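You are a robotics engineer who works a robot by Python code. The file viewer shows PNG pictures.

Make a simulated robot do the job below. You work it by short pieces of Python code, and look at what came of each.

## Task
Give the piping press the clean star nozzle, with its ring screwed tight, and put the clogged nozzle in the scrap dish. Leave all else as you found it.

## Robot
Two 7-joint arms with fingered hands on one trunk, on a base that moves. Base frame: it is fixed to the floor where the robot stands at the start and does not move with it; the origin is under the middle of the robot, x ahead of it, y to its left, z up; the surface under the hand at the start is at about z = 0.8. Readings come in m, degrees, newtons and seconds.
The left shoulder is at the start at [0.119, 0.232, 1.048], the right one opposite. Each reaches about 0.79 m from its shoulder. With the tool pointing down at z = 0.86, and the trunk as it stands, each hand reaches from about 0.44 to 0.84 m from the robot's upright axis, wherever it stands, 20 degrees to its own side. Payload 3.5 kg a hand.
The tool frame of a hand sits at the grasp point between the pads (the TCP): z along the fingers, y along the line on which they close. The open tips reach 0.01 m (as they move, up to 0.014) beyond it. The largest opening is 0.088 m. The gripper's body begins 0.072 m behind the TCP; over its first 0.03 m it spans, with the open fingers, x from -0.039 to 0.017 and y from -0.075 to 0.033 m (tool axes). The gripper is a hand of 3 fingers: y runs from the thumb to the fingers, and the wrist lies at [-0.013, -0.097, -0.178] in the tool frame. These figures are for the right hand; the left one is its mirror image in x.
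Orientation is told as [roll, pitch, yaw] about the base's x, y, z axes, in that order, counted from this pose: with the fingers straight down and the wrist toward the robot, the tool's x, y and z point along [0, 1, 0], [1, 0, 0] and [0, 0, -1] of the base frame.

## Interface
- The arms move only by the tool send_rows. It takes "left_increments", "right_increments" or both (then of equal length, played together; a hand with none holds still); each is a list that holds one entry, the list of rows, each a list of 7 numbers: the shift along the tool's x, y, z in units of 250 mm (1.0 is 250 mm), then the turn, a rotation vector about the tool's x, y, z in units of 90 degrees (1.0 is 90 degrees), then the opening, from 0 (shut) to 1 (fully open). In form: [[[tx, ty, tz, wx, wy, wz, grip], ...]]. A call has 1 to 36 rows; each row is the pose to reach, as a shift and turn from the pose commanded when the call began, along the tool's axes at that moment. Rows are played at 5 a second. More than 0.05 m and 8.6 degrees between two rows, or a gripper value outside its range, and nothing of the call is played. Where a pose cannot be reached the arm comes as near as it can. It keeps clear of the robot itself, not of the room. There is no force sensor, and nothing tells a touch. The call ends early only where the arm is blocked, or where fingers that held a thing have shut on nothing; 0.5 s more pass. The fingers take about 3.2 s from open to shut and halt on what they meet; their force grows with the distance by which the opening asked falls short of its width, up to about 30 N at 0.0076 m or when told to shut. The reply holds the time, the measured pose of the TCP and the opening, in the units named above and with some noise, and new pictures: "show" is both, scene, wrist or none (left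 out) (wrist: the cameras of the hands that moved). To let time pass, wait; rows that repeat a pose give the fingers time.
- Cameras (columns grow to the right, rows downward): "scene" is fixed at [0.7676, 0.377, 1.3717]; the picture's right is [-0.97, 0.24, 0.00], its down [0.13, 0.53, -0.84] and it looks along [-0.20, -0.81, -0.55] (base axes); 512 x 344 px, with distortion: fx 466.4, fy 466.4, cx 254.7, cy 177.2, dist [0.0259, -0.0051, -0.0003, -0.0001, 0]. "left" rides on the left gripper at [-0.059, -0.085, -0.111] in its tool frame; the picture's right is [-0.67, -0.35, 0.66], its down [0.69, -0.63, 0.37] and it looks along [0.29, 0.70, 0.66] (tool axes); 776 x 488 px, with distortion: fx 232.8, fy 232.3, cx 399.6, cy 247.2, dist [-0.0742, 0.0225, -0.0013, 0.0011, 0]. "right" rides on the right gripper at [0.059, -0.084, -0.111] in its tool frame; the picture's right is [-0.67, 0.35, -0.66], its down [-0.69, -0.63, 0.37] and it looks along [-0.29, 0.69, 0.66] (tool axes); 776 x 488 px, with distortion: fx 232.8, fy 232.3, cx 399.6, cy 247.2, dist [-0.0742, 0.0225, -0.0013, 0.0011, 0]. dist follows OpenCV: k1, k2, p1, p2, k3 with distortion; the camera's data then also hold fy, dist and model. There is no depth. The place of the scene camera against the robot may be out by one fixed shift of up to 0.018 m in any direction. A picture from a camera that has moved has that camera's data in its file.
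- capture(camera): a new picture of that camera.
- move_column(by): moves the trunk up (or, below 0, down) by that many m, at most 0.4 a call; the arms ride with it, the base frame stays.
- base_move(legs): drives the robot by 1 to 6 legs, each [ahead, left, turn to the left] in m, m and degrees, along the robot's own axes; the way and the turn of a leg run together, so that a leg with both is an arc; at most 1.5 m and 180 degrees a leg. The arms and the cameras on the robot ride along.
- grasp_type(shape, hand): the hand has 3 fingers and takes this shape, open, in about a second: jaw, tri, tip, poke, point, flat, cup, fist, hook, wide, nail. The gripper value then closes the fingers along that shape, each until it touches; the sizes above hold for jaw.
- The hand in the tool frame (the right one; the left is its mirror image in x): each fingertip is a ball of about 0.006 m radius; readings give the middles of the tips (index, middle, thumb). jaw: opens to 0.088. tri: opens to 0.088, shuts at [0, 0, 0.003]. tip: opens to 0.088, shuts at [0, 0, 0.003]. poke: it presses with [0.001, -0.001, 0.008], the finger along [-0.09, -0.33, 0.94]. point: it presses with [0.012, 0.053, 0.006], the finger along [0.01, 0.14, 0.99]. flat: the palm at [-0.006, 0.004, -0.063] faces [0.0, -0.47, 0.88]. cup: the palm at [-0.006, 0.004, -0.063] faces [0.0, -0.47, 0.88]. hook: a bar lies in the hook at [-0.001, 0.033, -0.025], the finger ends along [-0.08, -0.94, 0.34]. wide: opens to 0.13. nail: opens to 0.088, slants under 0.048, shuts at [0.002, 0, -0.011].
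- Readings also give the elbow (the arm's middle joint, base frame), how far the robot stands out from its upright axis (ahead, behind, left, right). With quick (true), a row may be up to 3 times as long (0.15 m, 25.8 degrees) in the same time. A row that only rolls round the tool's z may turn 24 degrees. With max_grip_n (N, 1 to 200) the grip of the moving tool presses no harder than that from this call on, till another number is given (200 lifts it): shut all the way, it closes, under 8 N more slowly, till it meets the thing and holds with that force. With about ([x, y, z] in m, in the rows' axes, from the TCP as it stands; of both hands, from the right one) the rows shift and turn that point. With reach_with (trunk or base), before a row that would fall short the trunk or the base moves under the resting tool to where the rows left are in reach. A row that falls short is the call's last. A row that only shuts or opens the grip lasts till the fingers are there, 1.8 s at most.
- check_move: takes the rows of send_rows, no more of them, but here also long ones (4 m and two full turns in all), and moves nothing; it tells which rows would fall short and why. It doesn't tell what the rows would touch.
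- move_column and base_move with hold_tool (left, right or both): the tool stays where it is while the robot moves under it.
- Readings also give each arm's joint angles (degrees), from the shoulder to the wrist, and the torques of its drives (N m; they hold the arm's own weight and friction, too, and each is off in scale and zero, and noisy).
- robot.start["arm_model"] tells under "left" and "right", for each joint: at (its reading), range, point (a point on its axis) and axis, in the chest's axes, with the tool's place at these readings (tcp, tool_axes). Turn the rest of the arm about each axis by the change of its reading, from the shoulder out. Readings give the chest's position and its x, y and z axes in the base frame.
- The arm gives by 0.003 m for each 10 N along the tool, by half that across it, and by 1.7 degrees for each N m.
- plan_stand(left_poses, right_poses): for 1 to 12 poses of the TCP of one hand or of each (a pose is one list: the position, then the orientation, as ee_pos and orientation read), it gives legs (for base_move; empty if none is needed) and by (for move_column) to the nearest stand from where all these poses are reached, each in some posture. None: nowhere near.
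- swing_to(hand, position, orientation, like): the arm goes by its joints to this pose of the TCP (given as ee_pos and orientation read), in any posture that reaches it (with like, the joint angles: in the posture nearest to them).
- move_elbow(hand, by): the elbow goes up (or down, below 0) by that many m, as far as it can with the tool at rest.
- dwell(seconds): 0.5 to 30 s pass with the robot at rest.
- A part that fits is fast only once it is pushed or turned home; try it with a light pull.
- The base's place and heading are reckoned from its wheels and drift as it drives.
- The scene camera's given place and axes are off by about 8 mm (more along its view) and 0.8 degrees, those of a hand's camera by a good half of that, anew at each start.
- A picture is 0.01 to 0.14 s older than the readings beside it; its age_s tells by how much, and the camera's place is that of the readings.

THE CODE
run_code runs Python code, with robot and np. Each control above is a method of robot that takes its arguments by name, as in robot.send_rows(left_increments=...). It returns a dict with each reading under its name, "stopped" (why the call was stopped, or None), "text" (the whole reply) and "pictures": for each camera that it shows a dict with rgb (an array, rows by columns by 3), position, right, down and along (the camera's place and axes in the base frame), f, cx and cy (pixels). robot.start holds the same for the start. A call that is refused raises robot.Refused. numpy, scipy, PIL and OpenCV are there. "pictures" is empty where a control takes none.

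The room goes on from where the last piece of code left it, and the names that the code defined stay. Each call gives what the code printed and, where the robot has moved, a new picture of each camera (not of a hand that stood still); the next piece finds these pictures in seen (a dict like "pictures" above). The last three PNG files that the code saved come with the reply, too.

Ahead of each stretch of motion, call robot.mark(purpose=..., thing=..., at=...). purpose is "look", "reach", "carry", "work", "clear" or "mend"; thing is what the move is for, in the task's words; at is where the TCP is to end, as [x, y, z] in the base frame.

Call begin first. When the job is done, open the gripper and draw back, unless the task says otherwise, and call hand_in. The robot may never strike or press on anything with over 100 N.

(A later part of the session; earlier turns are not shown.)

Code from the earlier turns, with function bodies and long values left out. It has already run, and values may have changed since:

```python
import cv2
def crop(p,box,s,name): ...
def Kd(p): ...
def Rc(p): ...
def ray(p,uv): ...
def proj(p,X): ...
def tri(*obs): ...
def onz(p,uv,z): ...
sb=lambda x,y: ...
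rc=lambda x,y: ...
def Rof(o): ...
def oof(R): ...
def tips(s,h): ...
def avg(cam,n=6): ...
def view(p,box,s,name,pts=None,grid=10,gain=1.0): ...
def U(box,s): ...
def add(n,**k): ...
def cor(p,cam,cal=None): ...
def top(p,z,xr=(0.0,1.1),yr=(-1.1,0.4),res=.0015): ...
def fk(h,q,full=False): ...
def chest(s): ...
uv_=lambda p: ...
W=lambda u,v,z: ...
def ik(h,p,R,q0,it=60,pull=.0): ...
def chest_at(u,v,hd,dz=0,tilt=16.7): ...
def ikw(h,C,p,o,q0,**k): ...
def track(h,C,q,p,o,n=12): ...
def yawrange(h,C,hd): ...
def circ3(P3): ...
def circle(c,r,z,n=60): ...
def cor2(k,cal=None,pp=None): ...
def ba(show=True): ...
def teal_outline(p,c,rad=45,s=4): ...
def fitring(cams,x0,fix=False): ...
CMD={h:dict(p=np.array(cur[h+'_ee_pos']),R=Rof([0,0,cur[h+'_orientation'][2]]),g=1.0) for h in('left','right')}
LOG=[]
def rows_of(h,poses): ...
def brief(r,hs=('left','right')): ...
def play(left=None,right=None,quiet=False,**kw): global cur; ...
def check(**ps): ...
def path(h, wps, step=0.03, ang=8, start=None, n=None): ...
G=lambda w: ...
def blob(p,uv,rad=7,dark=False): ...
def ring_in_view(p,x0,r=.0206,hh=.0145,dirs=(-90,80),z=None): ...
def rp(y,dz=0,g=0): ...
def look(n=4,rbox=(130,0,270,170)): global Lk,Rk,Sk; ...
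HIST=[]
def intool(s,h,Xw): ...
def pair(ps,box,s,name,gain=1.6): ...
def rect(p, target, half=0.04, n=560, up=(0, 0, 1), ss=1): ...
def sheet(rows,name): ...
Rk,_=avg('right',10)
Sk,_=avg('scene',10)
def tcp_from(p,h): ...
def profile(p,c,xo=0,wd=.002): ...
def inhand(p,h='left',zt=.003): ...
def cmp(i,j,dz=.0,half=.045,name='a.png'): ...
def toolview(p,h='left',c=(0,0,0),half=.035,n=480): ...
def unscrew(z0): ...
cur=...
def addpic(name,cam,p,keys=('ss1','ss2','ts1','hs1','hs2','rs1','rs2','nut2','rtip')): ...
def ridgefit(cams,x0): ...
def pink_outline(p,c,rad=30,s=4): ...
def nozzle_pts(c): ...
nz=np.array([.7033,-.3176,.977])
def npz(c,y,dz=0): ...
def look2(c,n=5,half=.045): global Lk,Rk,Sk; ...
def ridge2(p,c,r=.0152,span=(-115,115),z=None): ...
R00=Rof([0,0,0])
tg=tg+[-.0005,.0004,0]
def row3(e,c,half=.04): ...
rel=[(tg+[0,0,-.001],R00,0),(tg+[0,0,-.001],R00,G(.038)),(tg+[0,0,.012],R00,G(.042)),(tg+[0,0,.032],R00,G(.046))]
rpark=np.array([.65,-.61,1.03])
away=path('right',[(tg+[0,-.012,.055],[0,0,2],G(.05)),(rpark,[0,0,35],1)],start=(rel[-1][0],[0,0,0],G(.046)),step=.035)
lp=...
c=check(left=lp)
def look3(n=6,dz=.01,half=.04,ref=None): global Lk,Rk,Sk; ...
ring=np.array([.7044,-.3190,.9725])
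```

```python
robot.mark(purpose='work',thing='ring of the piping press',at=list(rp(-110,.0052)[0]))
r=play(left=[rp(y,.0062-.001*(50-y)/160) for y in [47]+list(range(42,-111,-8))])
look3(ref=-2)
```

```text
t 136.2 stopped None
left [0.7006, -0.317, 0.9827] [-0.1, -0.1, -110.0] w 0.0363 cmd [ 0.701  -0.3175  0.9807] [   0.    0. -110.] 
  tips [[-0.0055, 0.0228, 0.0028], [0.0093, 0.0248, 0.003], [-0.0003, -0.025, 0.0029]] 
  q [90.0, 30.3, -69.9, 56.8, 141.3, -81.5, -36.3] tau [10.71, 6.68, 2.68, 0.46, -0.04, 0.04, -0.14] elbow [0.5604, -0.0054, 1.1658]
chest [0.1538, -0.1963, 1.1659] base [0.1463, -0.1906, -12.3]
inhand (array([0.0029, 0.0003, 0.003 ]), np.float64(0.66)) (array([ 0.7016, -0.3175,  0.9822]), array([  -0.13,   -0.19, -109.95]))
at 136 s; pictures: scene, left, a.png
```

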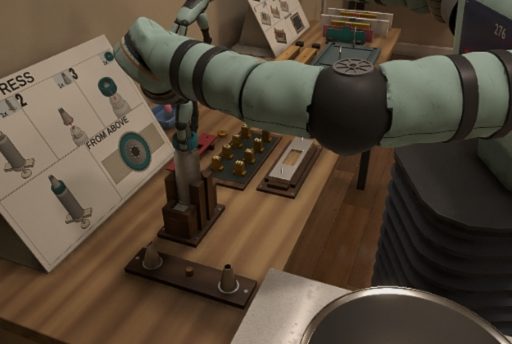

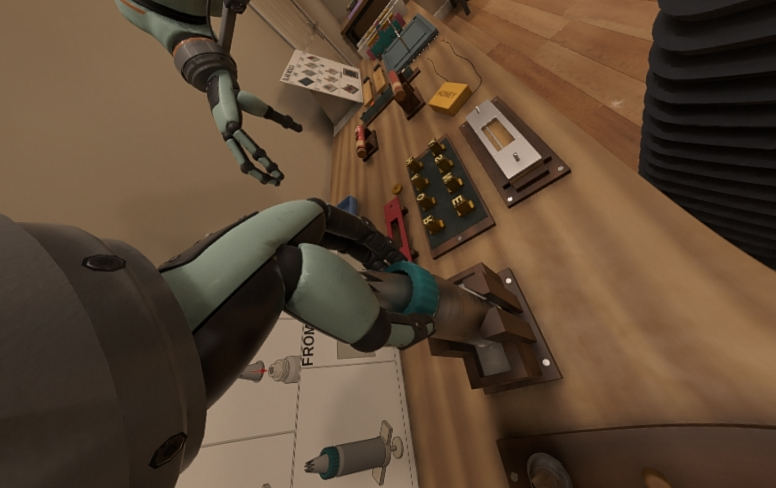

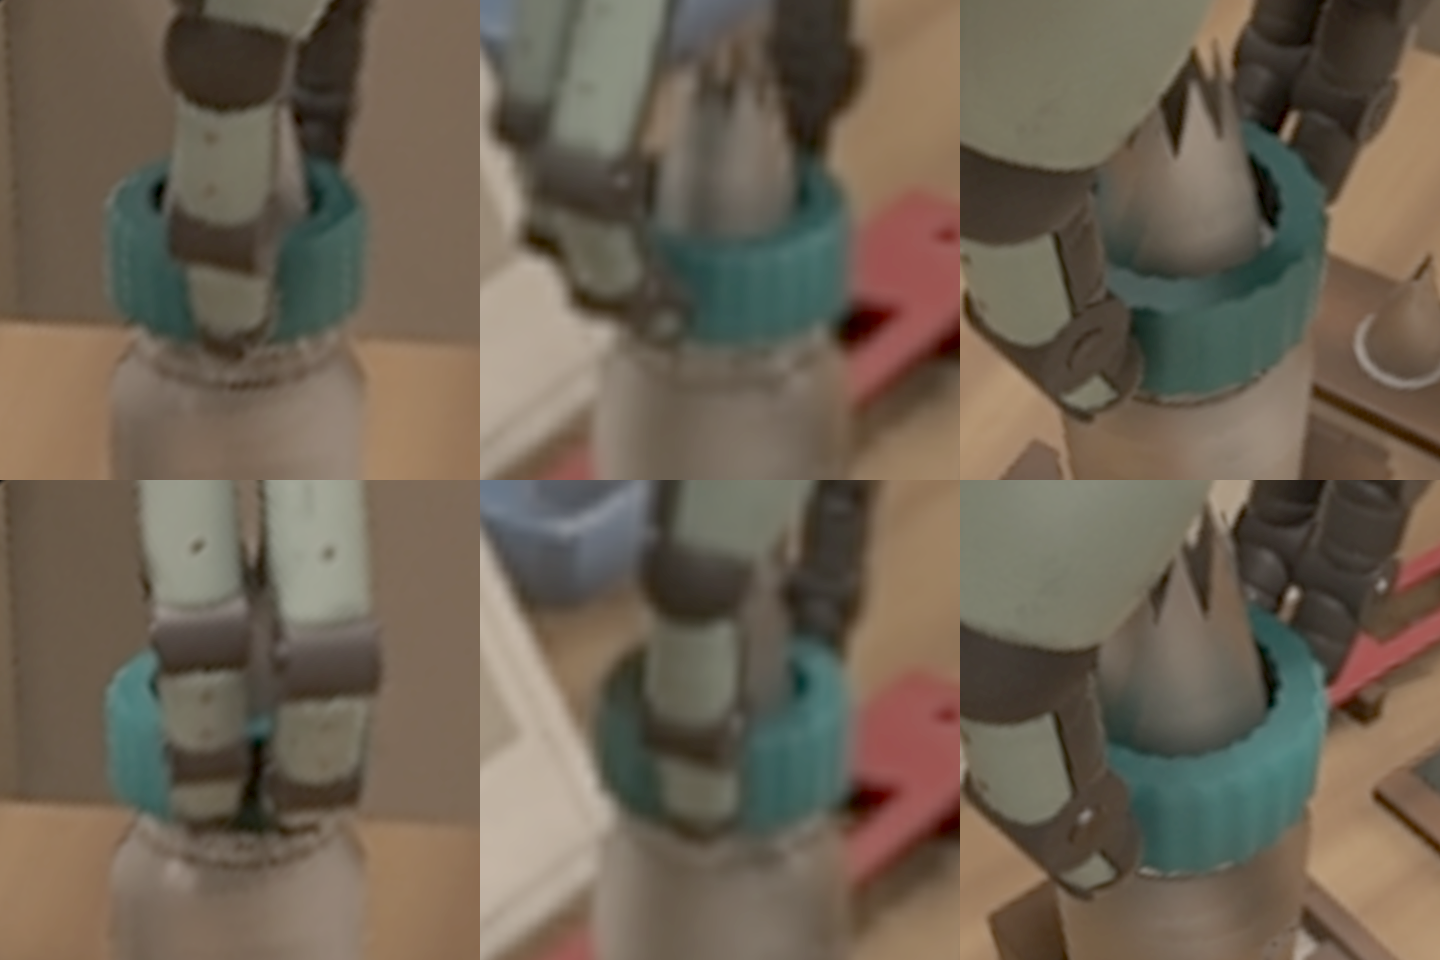

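```python
def regrip(z0,n=10,y1=50):
    y0=int(round(oof(CMD['left']['R'])[2]));p0=CMD['left']['p'].copy();p0[2]=rp(y0,z0)[0][2];R=CMD['left']['R']
    robot.mark(purpose='work',thing='ring of the piping press',at=list(rp(y1,z0)[0]))
    ys=np.linspace(y0,y1,int(np.ceil((y1-y0)/8))+1)[1:]
    r=play(left=[(p0,R,0),(p0,R,G(.057))]+[rp(y,z0,G(.057 if y<y1-10 else .051)) for y in ys]+[rp(y1,z0,0)],max_grip_n=n)
    look3(4);c_,e_=inhand(Lk)
    return r['stopped'] is None and .028<r['left_width']<.043 and np.linalg.norm(c_[:2]-[.0015,0])<.003
def screw(z0):
    if not regrip(z0):return False
    robot.mark(purpose='work',thing='ring of the piping press',at=list(rp(-110,z0-.002)[0]))
    r=play(left=[rp(y,z0-.0005-.0015*(50-y)/160) for y in range(42,-111,-8)])
    look3(ref=-2);return r['stopped'] is None
off=np.array([.002,.0003,.003])
print(screw(.007))
```

```text
t 143.2 stopped None
left [0.7065, -0.3203, 0.9835] [0.1, 0.1, 49.8] w 0.0349 cmd [ 0.7057 -0.3205  0.9825] [ 0.  0. 50.] 
  tips [[-0.0048, 0.0239, 0.004], [0.0093, 0.0241, 0.0038], [-0.0003, -0.025, 0.0029]] 
  q [119.8, 7.3, -119.4, 53.4, 137.4, -101.6, 155.0] tau [10.95, 8.06, 1.18, -2.24, -0.1, -0.06, -0.15] elbow [0.4987, -0.1457, 1.2591]
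chest [0.1539, -0.1965, 1.166] base [0.1463, -0.1906, -12.3]
inhand (array([ 0.0022, -0.0008,  0.003 ]), np.float64(0.8)) (array([ 0.7058, -0.3198,  0.984 ]), array([ 0.25,  0.12, 49.9 ]))
t 147.6 stopped None
left [0.703, -0.3183, 0.9804] [0.1, -0.3, -110.2] w 0.0358 cmd [ 0.7026 -0.318   0.9805] [   0.    0. -110.] 
  tips [[-0.0047, 0.0228, 0.003], [0.0087, 0.0246, 0.0027], [0.0017, -0.0243, 0.0019]] 
  q [90.6, 30.2, -71.1, 56.2, 142.4, -80.9, -37.5] tau [11.44, 6.78, 2.56, 0.4, -0.04, 0.12, -0.15] elbow [0.56, -0.0071, 1.167]
chest [0.154, -0.1965, 1.1656] base [0.1463, -0.1906, -12.3]
inhand (array([ 0.002 , -0.0001,  0.003 ]), np.float64(0.61)) (array([ 0.7018, -0.3183,  0.9807]), array([ 7.0000e-02, -2.5000e-01, -1.1006e+02]))
True
at 148 s; pictures: scene, a.png
```

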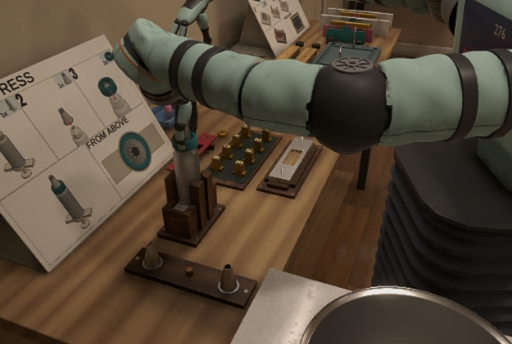

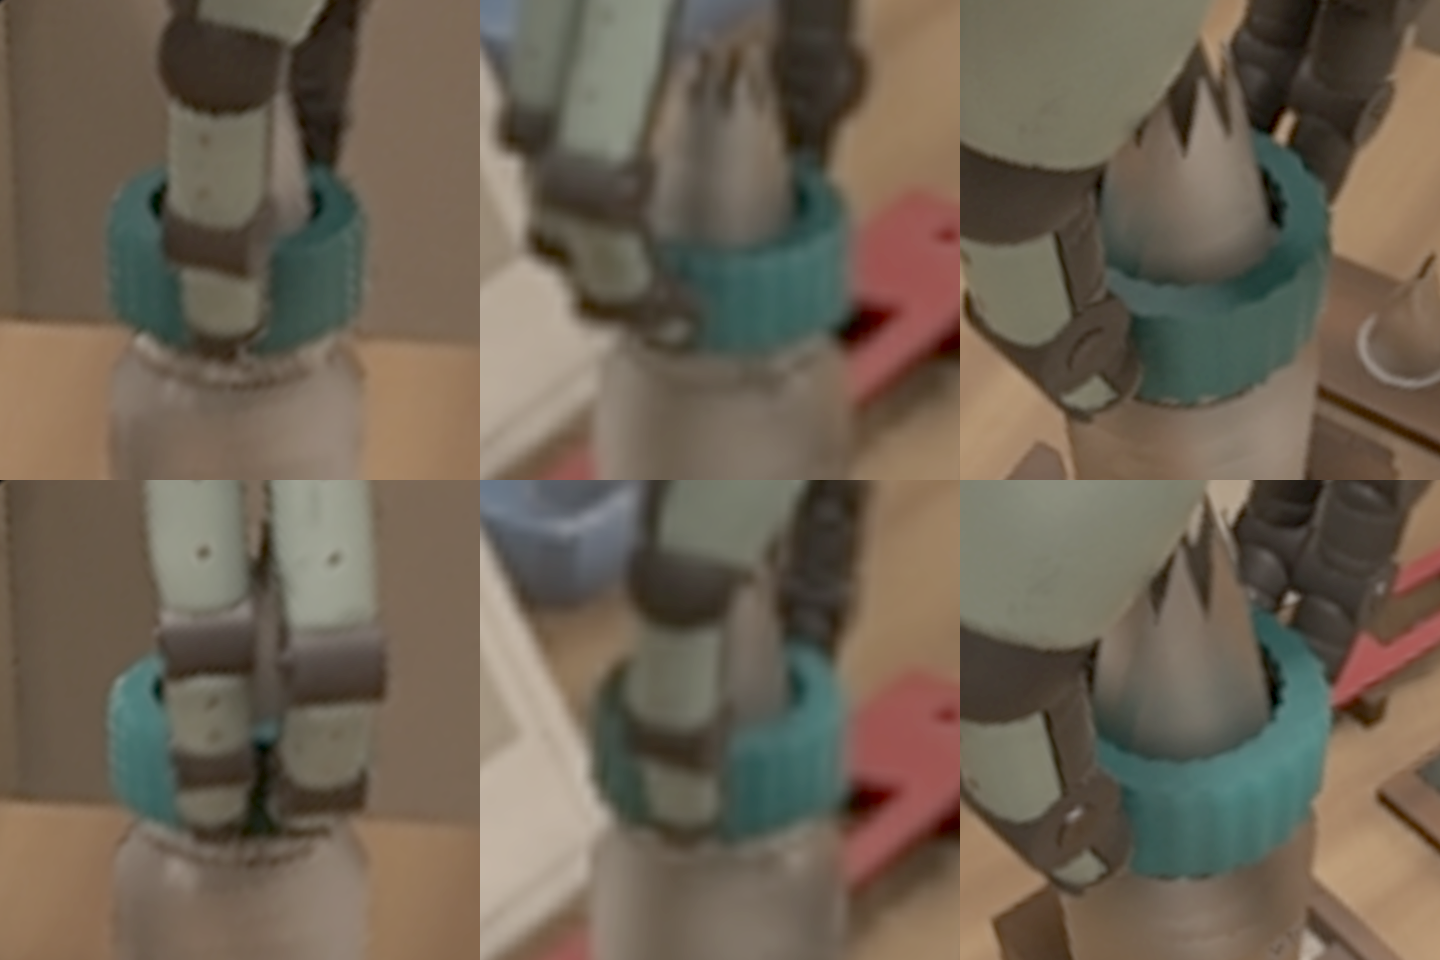

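```python
for z0 in(.0054,.0041,.0028):
    ok=screw(z0)
    if not ok:break
print(ok)
f3=lambda e:[rect(cor(e[2],'right'),ring+[0,0,.01],.04,n=480),rect(cor(e[1],'scene'),ring+[0,0,.01],.04,n=480),toolview(e[3])]
sheet([f3(HIST[k]) for k in(-5,-3,-1)],'a.png')
```

```text
t 154.4 stopped None
left [0.7081, -0.3208, 0.9814] [0.2, -0.1, 50.0] w 0.0364 cmd [ 0.7057 -0.3205  0.9809] [ 0.  0. 50.] 
  tips [[-0.0054, 0.0241, 0.0037], [0.0087, 0.0246, 0.0027], [0.0002, -0.0255, 0.002]] 
  q [119.7, 7.0, -119.8, 53.2, 137.5, -101.5, 155.2] tau [10.85, 7.93, 1.11, -2.47, -0.32, -0.07, -0.1] elbow [0.5014, -0.1478, 1.2596]
chest [0.1538, -0.1965, 1.1662] base [0.1463, -0.1906, -12.3]
inhand (array([ 0.0012, -0.0002,  0.003 ]), np.float64(0.77)) (array([ 0.7054, -0.3198,  0.982 ]), array([ 0.16, -0.08, 50.18]))
t 158.8 stopped None
left [0.7032, -0.3189, 0.9793] [0.0, -0.2, -110.2] w 0.0365 cmd [ 0.7026 -0.318   0.9789] [   0.    0. -110.] 
  tips [[-0.0054, 0.0241, 0.0037], [0.0103, 0.0237, 0.0031], [0.0002, -0.0255, 0.002]] 
  q [90.2, 29.9, -70.6, 55.8, 142.0, -81.2, -37.5] tau [11.73, 6.16, 2.62, 0.26, 0.09, 0.05, -0.13] elbow [0.5592, -0.0085, 1.1649]
chest [0.1535, -0.1957, 1.1647] base [0.1463, -0.1906, -12.3]
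inhand (array([0.0008, 0.0002, 0.003 ]), np.float64(0.7)) (array([ 0.7021, -0.318 ,  0.9797]), array([ 2.000e-02, -2.900e-01, -1.101e+02]))
t 165.7 stopped None
left [0.7069, -0.3206, 0.9786] [-0.1, 0.1, 49.9] w 0.0356 cmd [ 0.7057 -0.3205  0.9796] [ 0.  0. 50.] 
  tips [[-0.0053, 0.0237, 0.0035], [0.0089, 0.0243, 0.0043], [0.0, -0.0267, 0.0034]] 
  q [119.0, 7.2, -119.0, 53.5, 136.4, -101.5, 155.7] tau [10.93, 7.9, 1.22, -2.3, -0.05, -0.07, -0.14] elbow [0.4999, -0.1449, 1.2576]
chest [0.1534, -0.1969, 1.1681] base [0.1463, -0.1906, -12.3]
inhand (array([0.0012, 0.0003, 0.003 ]), np.float64(0.81)) (array([ 0.7063, -0.3203,  0.9787]), array([-1.000e-02,  4.000e-02,  5.001e+01]))
t 170.1 stopped None
left [0.7025, -0.3178, 0.9784] [-0.1, -0.1, -110.1] w 0.0356 cmd [ 0.7026 -0.318   0.9776] [   0.    0. -110.] 
  tips [[-0.0053, 0.0237, 0.0035], [0.0106, 0.0238, 0.0037], [0.0, -0.0267, 0.0034]] 
  q [90.3, 30.0, -70.9, 56.0, 141.9, -81.0, -37.2] tau [11.1, 6.23, 2.47, 0.44, 0.14, 0.11, -0.14] elbow [0.5619, -0.0076, 1.1648]
chest [0.1545, -0.1955, 1.1656] base [0.1463, -0.1906, -12.3]
inhand (array([0.0009, 0.0002, 0.003 ]), np.float64(0.63)) (array([ 0.7027, -0.3176,  0.9791]), array([ 1.0000e-02, -7.0000e-02, -1.0992e+02]))
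t 177.0 stopped None
left [0.7063, -0.3191, 0.9777] [0.2, -0.1, 49.8] w 0.0364 cmd [ 0.7057 -0.3205  0.9783] [ 0.  0. 50.] 
  tips [[-0.0045, 0.0238, 0.0032], [0.0082, 0.0247, 0.0031], [0.0002, -0.0253, 0.0019]] 
  q [119.5, 6.9, -120.1, 53.4, 137.3, -100.9, 155.0] tau [10.99, 8.61, 1.09, -2.27, -0.22, -0.1, -0.13] elbow [0.4994, -0.1484, 1.2572]
chest [0.1535, -0.196, 1.1665] base [0.1463, -0.1906, -12.3]
inhand (array([ 0.0016, -0.0002,  0.003 ]), np.float64(0.72)) (array([ 0.7048, -0.3203,  0.9787]), array([ 0.2 , -0.05, 49.95]))
t 181.9 stopped None
left [0.7029, -0.3186, 0.9779] [-0.1, -0.3, -110.2] w 0.0349 cmd [ 0.7026 -0.318   0.9763] [   0.    0. -110.] 
  tips [[-0.006, 0.0237, 0.0045], [0.0092, 0.0238, 0.0025], [-0.0004, -0.0249, 0.0018]] 
  q [90.6, 29.9, -72.4, 55.6, 143.1, -80.1, -38.3] tau [10.6, 6.57, 2.68, 0.27, -0.02, 0.01, -0.12] elbow [0.5601, -0.0073, 1.1673]
chest [0.1547, -0.1959, 1.167] base [0.1463, -0.1906, -12.3]
inhand (array([0.001 , 0.0004, 0.003 ]), np.float64(0.59)) (array([ 0.7013, -0.3187,  0.9783]), array([  -0.11,   -0.21, -109.9 ]))
True
at 182 s; pictures: scene, left, a.png
```

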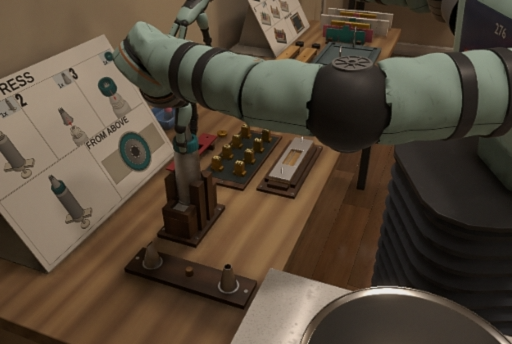

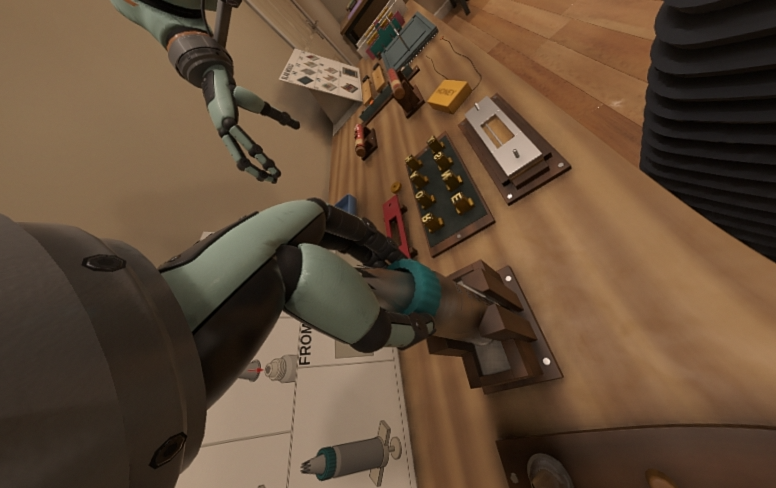

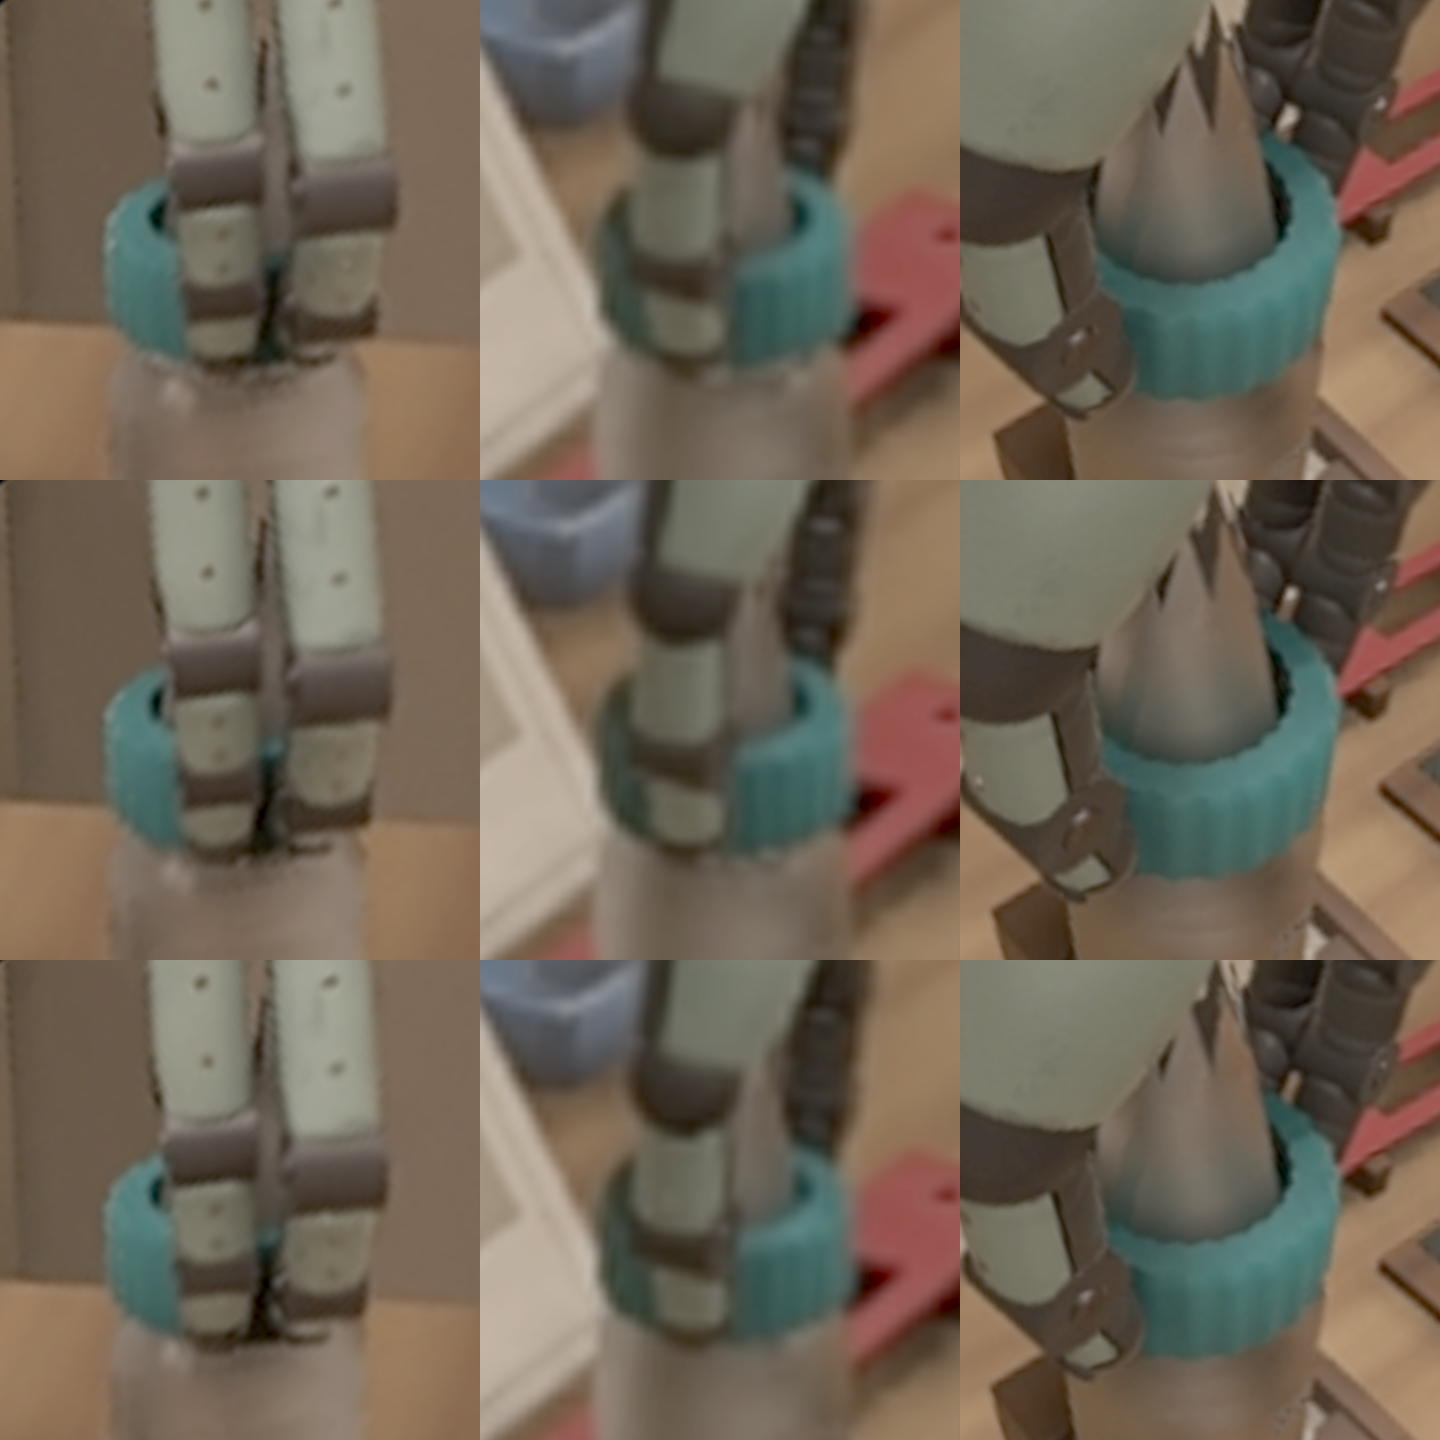

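```python
print(screw(.0016))
sheet([[rect(cor(HIST[k][2],'right'),ring-[0,0,.115],.05,n=480),rect(cor(HIST[k][1],'scene'),ring-[0,0,.115],.05,n=480),rect(cor(HIST[k][3],'left'),ring-[0,0,.115],.06,n=480)] for k in(-3,-1)],'b.png')
```

```text
t 188.9 stopped None
left [0.7069, -0.3196, 0.9776] [0.1, 0.1, 49.8] w 0.0368 cmd [ 0.7057 -0.3205  0.9771] [ 0.  0. 50.] 
  tips [[-0.0052, 0.0227, 0.0026], [0.0083, 0.0234, 0.0035], [0.0004, -0.0264, 0.0022]] 
  q [119.0, 7.0, -119.6, 53.3, 136.8, -100.9, 155.1] tau [10.98, 8.36, 1.16, -2.52, -0.29, -0.08, -0.14] elbow [0.4993, -0.1483, 1.2582]
chest [0.1546, -0.1963, 1.1671] base [0.1463, -0.1906, -12.3]
inhand (array([ 0.0011, -0.0007,  0.003 ]), np.float64(0.73)) (array([ 0.7054, -0.3184,  0.9776]), array([ 0.13,  0.11, 49.99]))
t 193.4 stopped None
left [0.7032, -0.3167, 0.9766] [-0.1, -0.4, -110.3] w 0.0362 cmd [ 0.7026 -0.318   0.9751] [   0.    0. -110.] 
  tips [[-0.0052, 0.0227, 0.0026], [0.0083, 0.0234, 0.0035], [0.0008, -0.0271, 0.0026]] 
  q [89.5, 29.7, -70.6, 55.5, 141.8, -81.0, -38.1] tau [11.13, 6.21, 2.18, -0.1, -0.18, -0.04, -0.16] elbow [0.5623, -0.0066, 1.1607]
chest [0.1534, -0.1968, 1.1669] base [0.1463, -0.1906, -12.3]
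inhand (array([ 0.0007, -0.0004,  0.003 ]), np.float64(0.66)) (array([ 0.7016, -0.3176,  0.9766]), array([-9.0000e-02, -3.3000e-01, -1.1005e+02]))
True
at 193 s; pictures: scene, a.png, b.png
```

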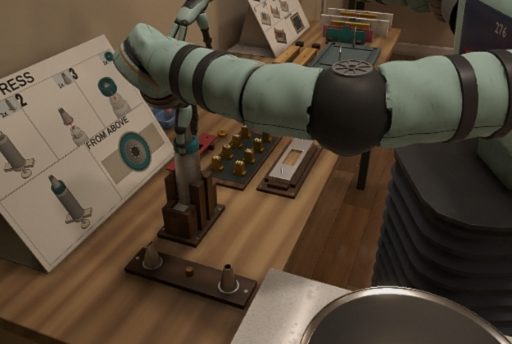

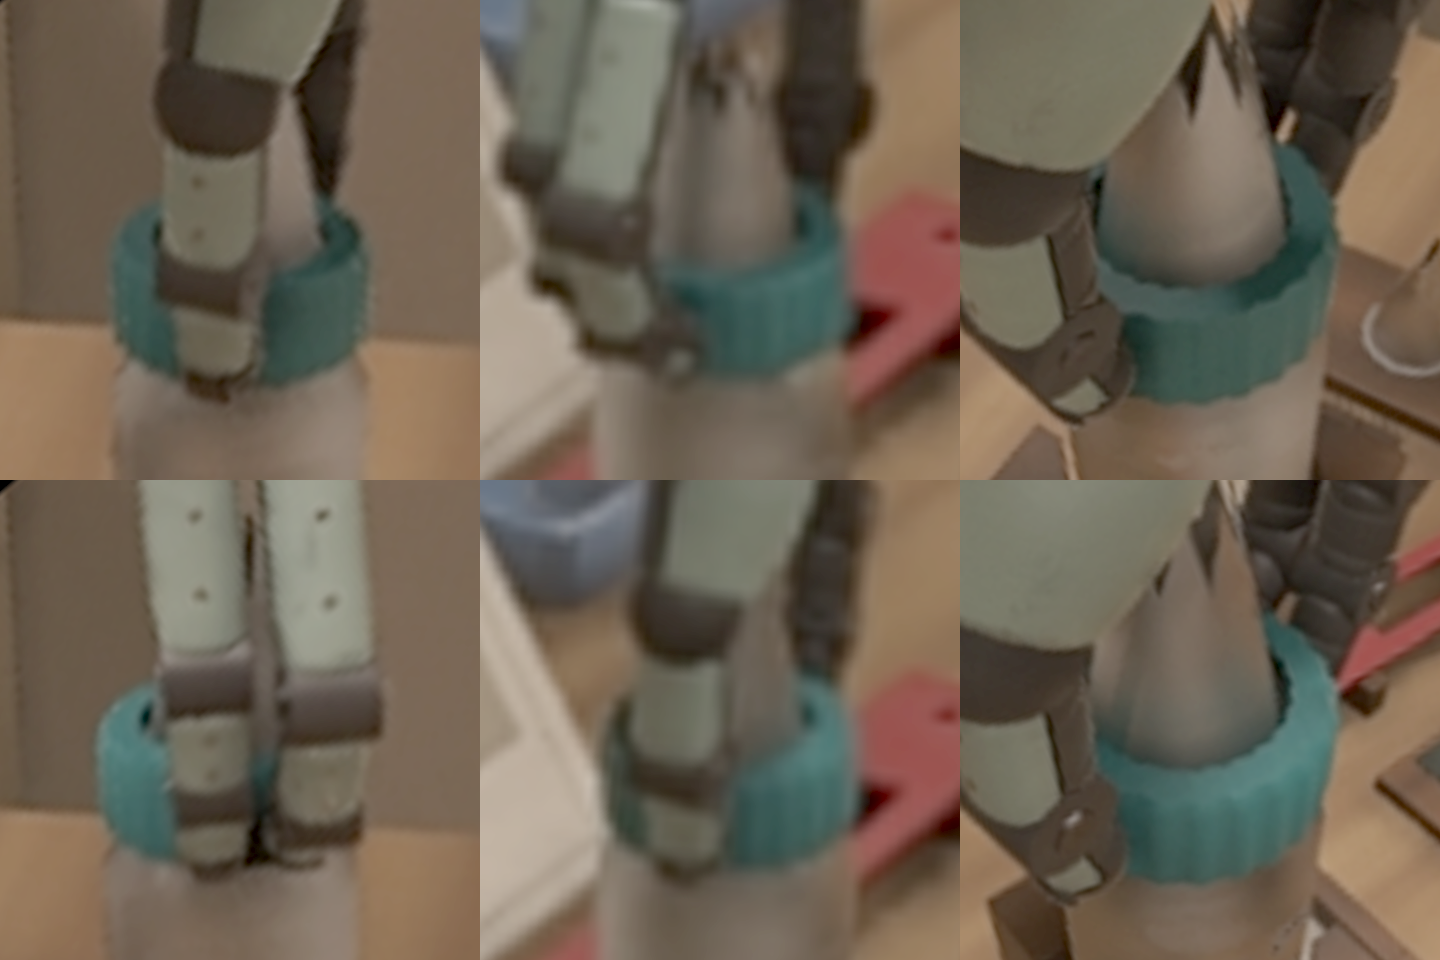

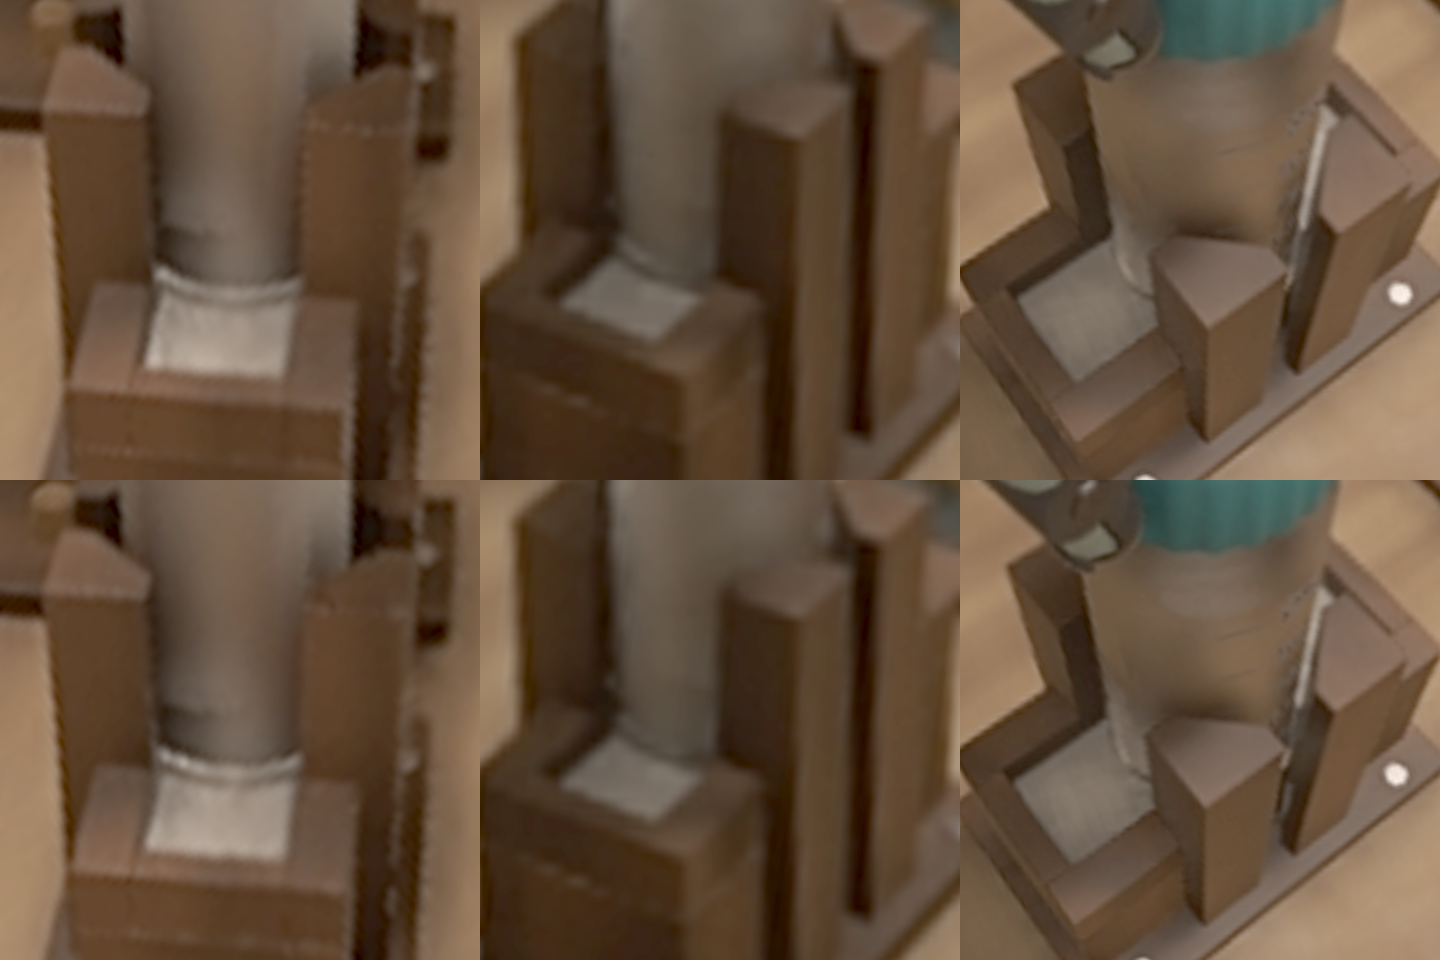

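```python
ok=regrip(.0015,22);print(ok)
if ok:
    robot.mark(purpose='work',thing='ring of the piping press',at=list(rp(-62,0)[0]))
    r=play(left=[rp(y,.001-.001*(50-y)/112) for y in range(42,-63,-8)])
    look3(8,ref=-2)
```

```text
t 201.2 stopped None
left [0.7055, -0.3196, 0.9767] [-0.2, -0.1, 49.8] w 0.0317 cmd [ 0.7057 -0.3205  0.977 ] [ 0.  0. 50.] 
  tips [[-0.0056, 0.0222, 0.0029], [0.0103, 0.0224, 0.0046], [-0.0006, -0.0261, 0.0031]] 
  q [118.9, 6.7, -119.9, 53.4, 136.5, -100.7, 155.6] tau [10.92, 7.88, 1.44, -2.06, -0.11, 0.04, -0.13] elbow [0.4977, -0.1483, 1.2574]
chest [0.153, -0.1956, 1.1696] base [0.1463, -0.1906, -12.3]
inhand (array([ 0.0007, -0.0022,  0.003 ]), np.float64(0.76)) (array([ 0.7056, -0.3197,  0.9776]), array([-0.11, -0.28, 50.  ]))
True
t 204.5 stopped None
left [0.7027, -0.3198, 0.9759] [-0.2, 0.1, -61.8] w 0.0306 cmd [ 0.7025 -0.3197  0.9755] [  0.   0. -62.] 
  tips [[-0.0041, 0.0222, 0.0031], [0.0094, 0.0219, 0.0027], [-0.0018, -0.0264, 0.0028]] 
  q [103.2, 40.6, -95.7, 84.0, 103.9, -42.3, 29.4] tau [11.46, 6.06, 4.16, -0.51, 0.14, 0.14, -0.22] elbow [0.5564, 0.0295, 1.2358]
chest [0.154, -0.1958, 1.1648] base [0.1463, -0.1906, -12.3]
inhand (array([ 0.    , -0.0024,  0.003 ]), np.float64(0.56)) (array([ 0.7032, -0.3215,  0.977 ]), array([-6.000e-02, -5.000e-02, -6.168e+01]))
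at 205 s; pictures: scene, left, a.png
```

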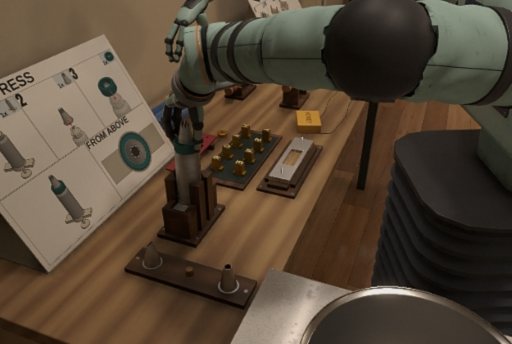

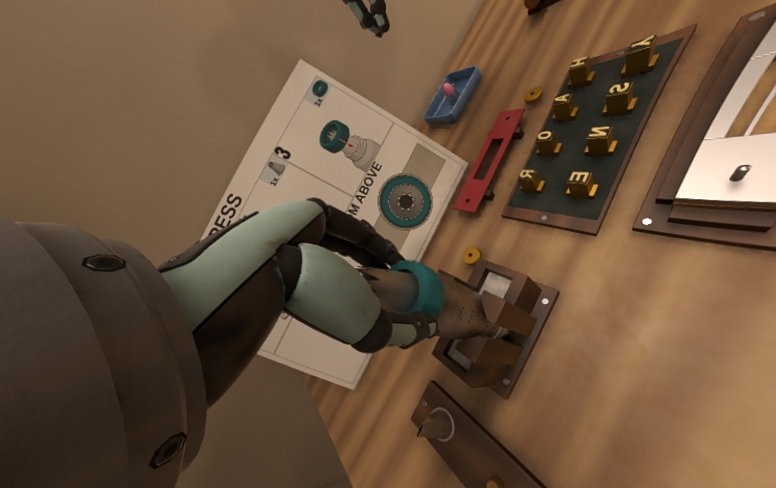

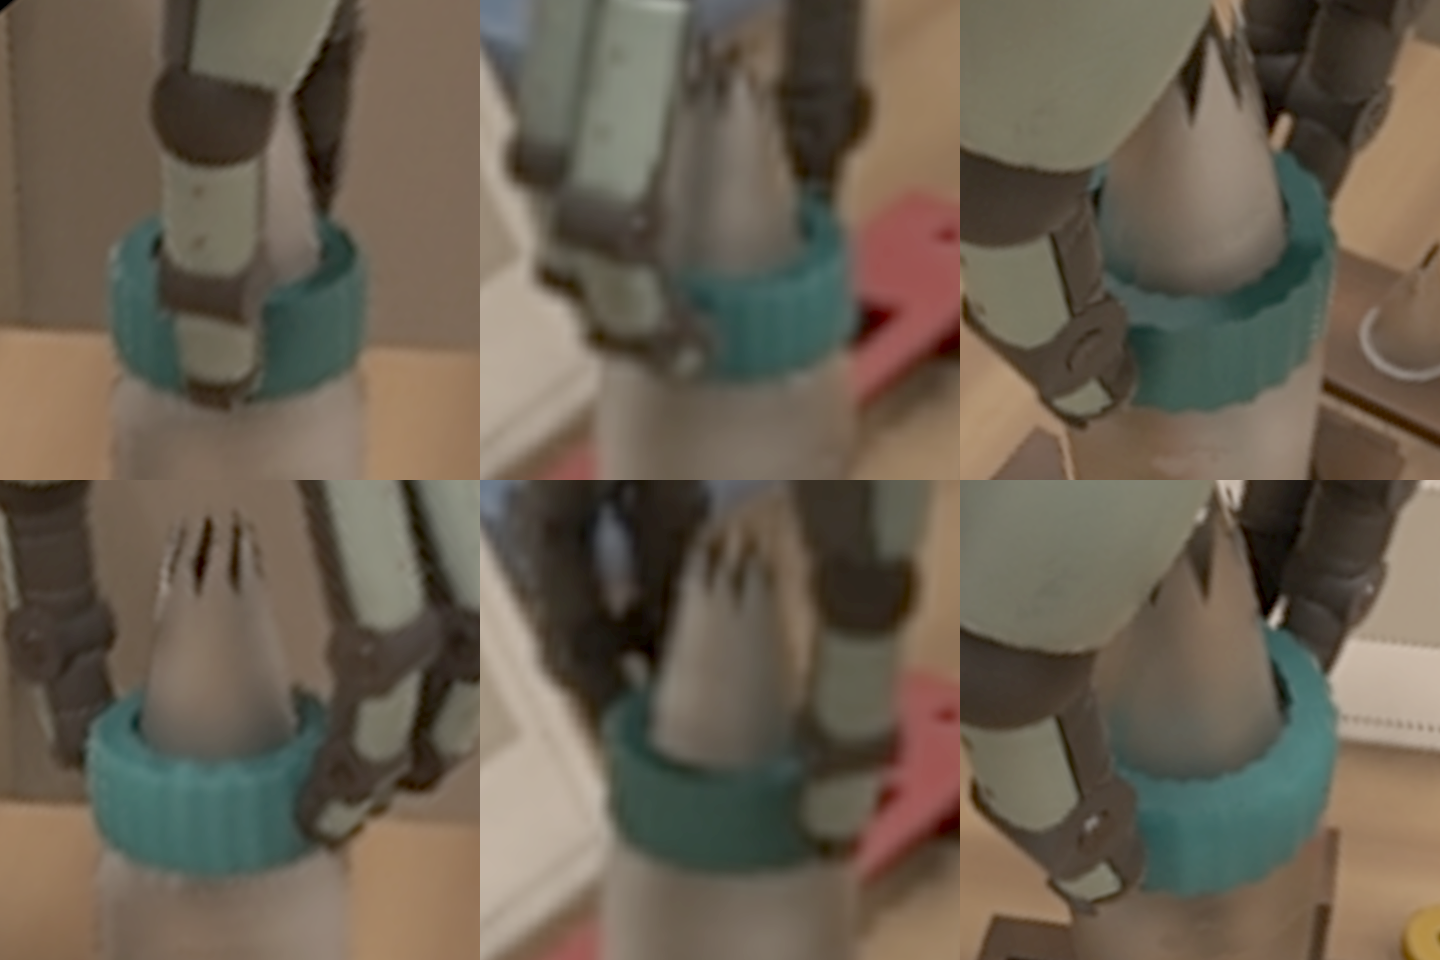

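```python
def knurl(p,N=None):
    t,o=tcp_from(p,'left');R=Rof(o);c,_=inhand(p);q=cor(p,'left')
    a0=np.arctan2(-.085,-.059);an=a0+np.radians(np.linspace(-50,18,137));zs=np.linspace(-.011,.014,100)
    Pt=np.stack([c[0]+.0212*np.cos(an)[None]+0*zs[:,None],c[1]+.0212*np.sin(an)[None]+0*zs[:,None],c[2]+zs[:,None]+0*an[None]],-1)
    uv=proj(q,t+Pt.reshape(-1,3)@R.T).reshape(100,-1,2).astype(np.float32);im=cv2.remap(p['rgb'].astype(np.float32),uv[...,0],uv[...,1],cv2.INTER_CUBIC)
    tl=(im[...,1]-im[...,0])/im.sum(2);lo,hi=tl[-8:].mean(0),tl[45:55].mean(0);e=np.clip((tl[55:]-lo)/(hi-lo),0,1).sum(0)
    e=e-np.polyval(np.polyfit(an-a0,e,3),an-a0);w=np.hanning(len(e)+20)[10:-10]
    sp={n:(w*e*np.exp(-1j*n*(an-an.mean()))).sum() for n in range(16,34)};n=N or max(sp,key=lambda n:abs(sp[n]))
    return n,round(np.degrees(-np.angle(sp[n]))/n,1),round(abs(sp[n])),cv2.resize(((np.clip(im,0,255)/255)**.55*255).astype(np.uint8),(548,200))
print([knurl(e[3])[:3] for e in HIST[-10:]])
off=np.array([.0014,-.0016,.003])
robot.mark(purpose='work',thing='ring of the piping press',at=list(rp(-82,0)[0]))
r=play(left=[rp(y,-.0002) for y in(-67,-72,-77,-82)])
look3(8,ref=-2);print([knurl(e[3],24)[:3] for e in HIST[-3:]]);sheet([[knurl(e[3])[3]] for e in HIST[-3:]],'b.png')
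```

```text
[(25, np.float64(-3.4), 39), (24, np.float64(-1.1), 51), (25, np.float64(6.3), 53), (25, np.float64(-5.6), 54), (24, np.float64(1.7), 59), (24, np.float64(2.3), 43), (24, np.float64(-4.4), 58), (25, np.float64(-2.1), 48), (25, np.float64(6.3), 73), (25, np.float64(2.7), 57)]
t 205.8 stopped None
left [0.7035, -0.3194, 0.9769] [0.0, 0.0, -81.8] w 0.03 cmd [ 0.7032 -0.3208  0.9753] [  0.   0. -82.] 
  tips [[-0.0041, 0.0222, 0.0031], [0.0097, 0.02, 0.003], [-0.0023, -0.0253, 0.0029]] 
  q [94.5, 38.8, -82.8, 75.2, 122.2, -53.6, -5.8] tau [10.95, 3.93, 4.39, 1.4, 0.54, 0.18, -0.34] elbow [0.5618, 0.0339, 1.1944]
chest [0.1543, -0.1956, 1.1648] base [0.1463, -0.1906, -12.3]
inhand (array([-0.0022, -0.0024,  0.003 ]), np.float64(0.57)) (array([ 0.7038, -0.3204,  0.9759]), array([-4.000e-02,  4.000e-02, -8.157e+01]))
[(24, np.float64(6.6), 71), (24, np.float64(2.9), 56), (24, np.float64(-4.2), 59)]
at 206 s; pictures: scene, left, a.png, b.png
```

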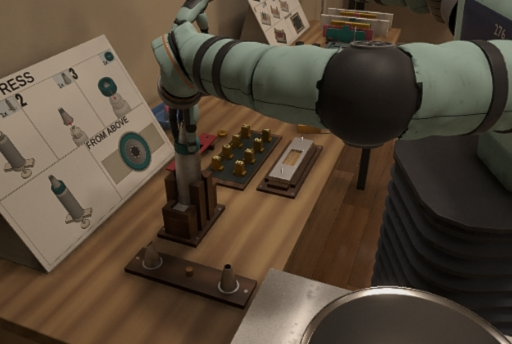

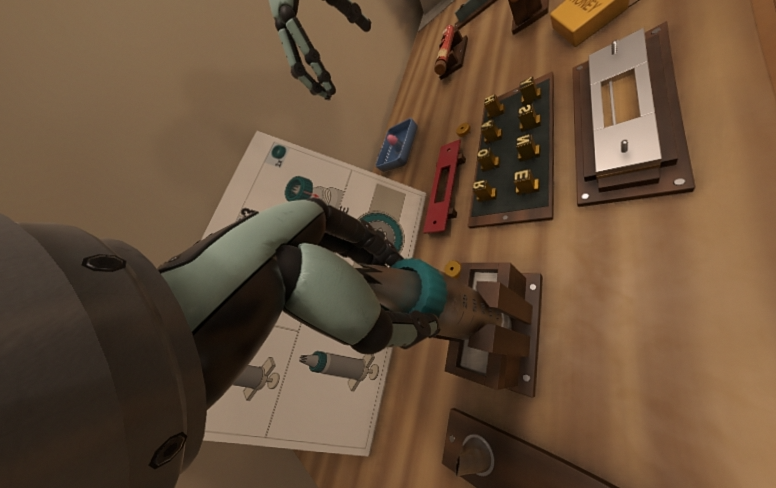

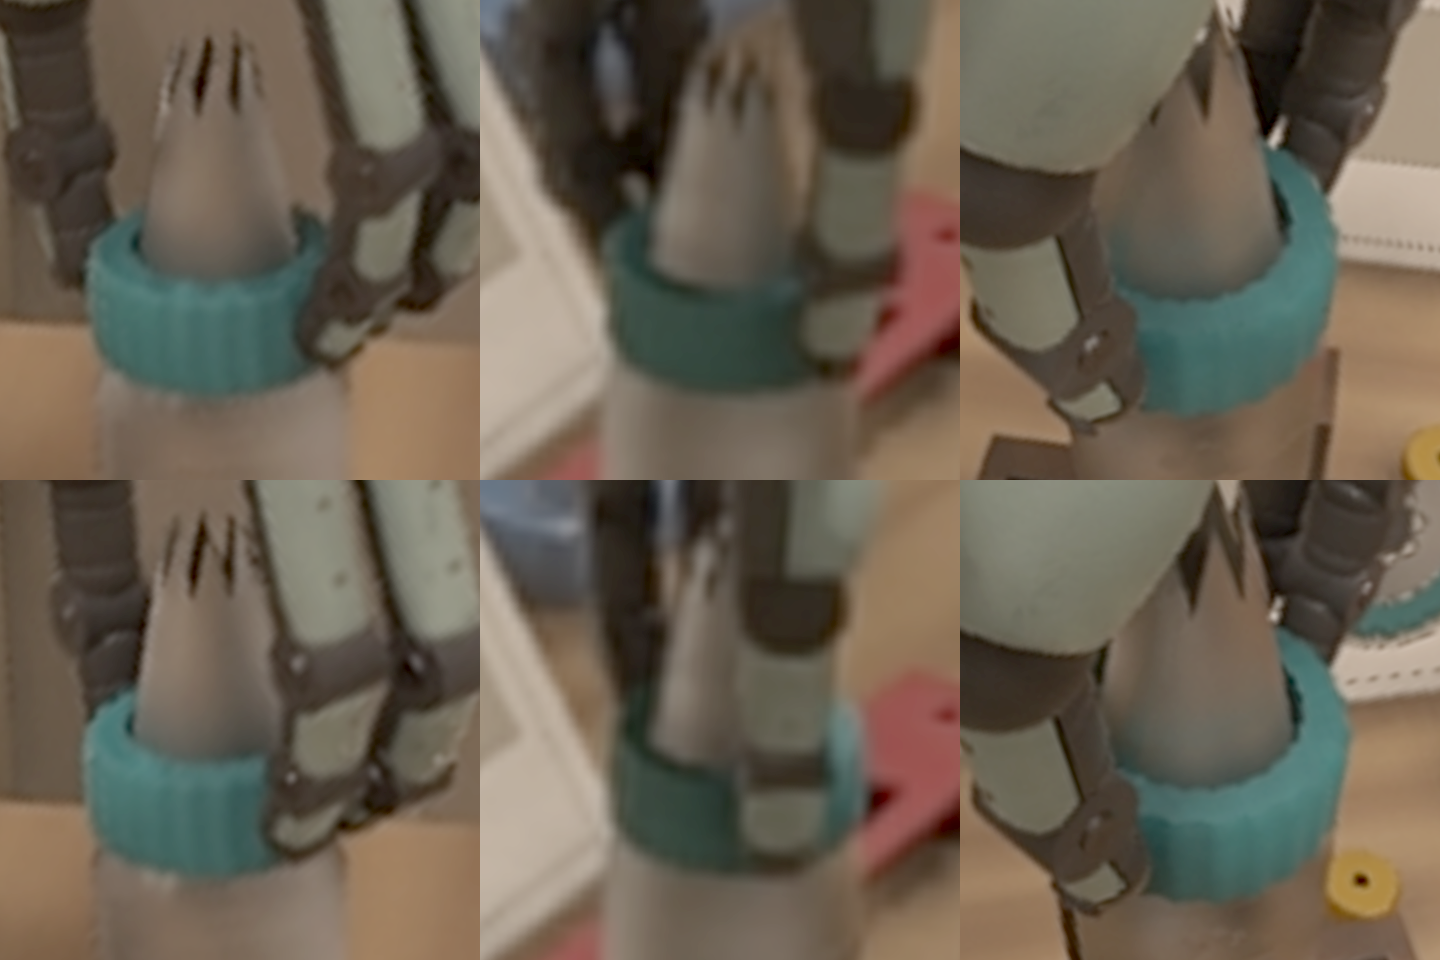

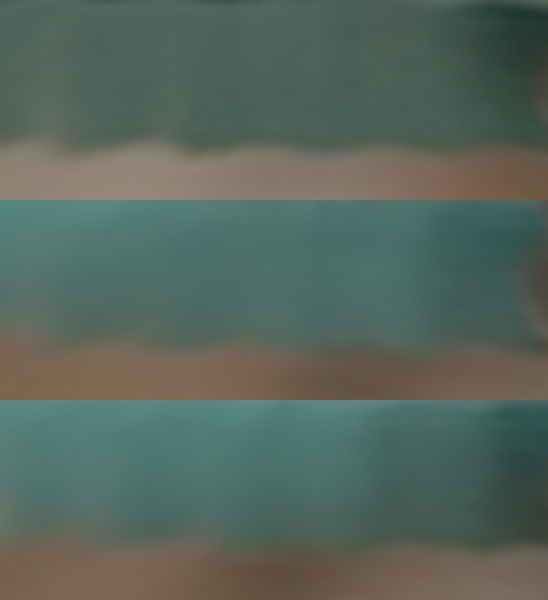

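```python
off=np.array([-.0008,-.002,.003])
robot.mark(purpose='work',thing='ring of the piping press',at=list(rp(-92,0)[0]))
r=play(left=[rp(y,-.0002) for y in(-83,-85,-88,-92)],max_grip_n=30)
look3(8,ref=-2);print([knurl(e[3],24)[:3] for e in HIST[-3:]])
def unwrapR(e,c0):
    p=cor(e[2],'right');im=rect(p,c0,.03,n=600);return im[220:440]
sheet([[unwrapR(e,ring),rect(cor(e[2],'right'),ring-[0,0,.125],.03,n=600)[220:440]] for e in HIST[-3:]],'b.png')
print([ (l['left_orientation'][2],l['left_joint torques'][6]) for l in LOG[-16:]])
```

```text
t 206.9 stopped None
left [0.7065, -0.3202, 0.9754] [-0.1, -0.2, -90.8] w 0.0282 cmd [ 0.7051 -0.321   0.9753] [  0.   0. -92.] 
  tips [[-0.0058, 0.0223, 0.0029], [0.01, 0.0181, 0.003], [-0.0043, -0.0259, 0.0029]] 
  q [91.8, 36.2, -77.5, 68.8, 129.6, -61.9, -18.5] tau [11.33, 3.26, 4.31, 1.97, 0.83, 0.09, -0.55] elbow [0.5641, 0.0223, 1.1814]
chest [0.1552, -0.1962, 1.1656] base [0.1463, -0.1906, -12.3]
inhand (array([-0.0055, -0.0023,  0.003 ]), np.float64(0.6)) (array([ 0.7066, -0.3199,  0.9753]), array([ -0.14,  -0.26, -90.74]))
[(24, np.float64(2.9), 56), (24, np.float64(-4.2), 59), (24, np.float64(1.4), 62)]
[(50.1, -0.16), (-110.0, -0.14), (49.8, -0.15), (-110.2, -0.15), (50.0, -0.1), (-110.2, -0.13), (49.9, -0.14), (-110.1, -0.14), (49.8, -0.13), (-110.2, -0.12), (49.8, -0.14), (-110.3, -0.16), (49.8, -0.13), (-61.8, -0.22), (-81.8, -0.34), (-90.8, -0.55)]
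at 207 s; pictures: scene, left, a.png, b.png
```

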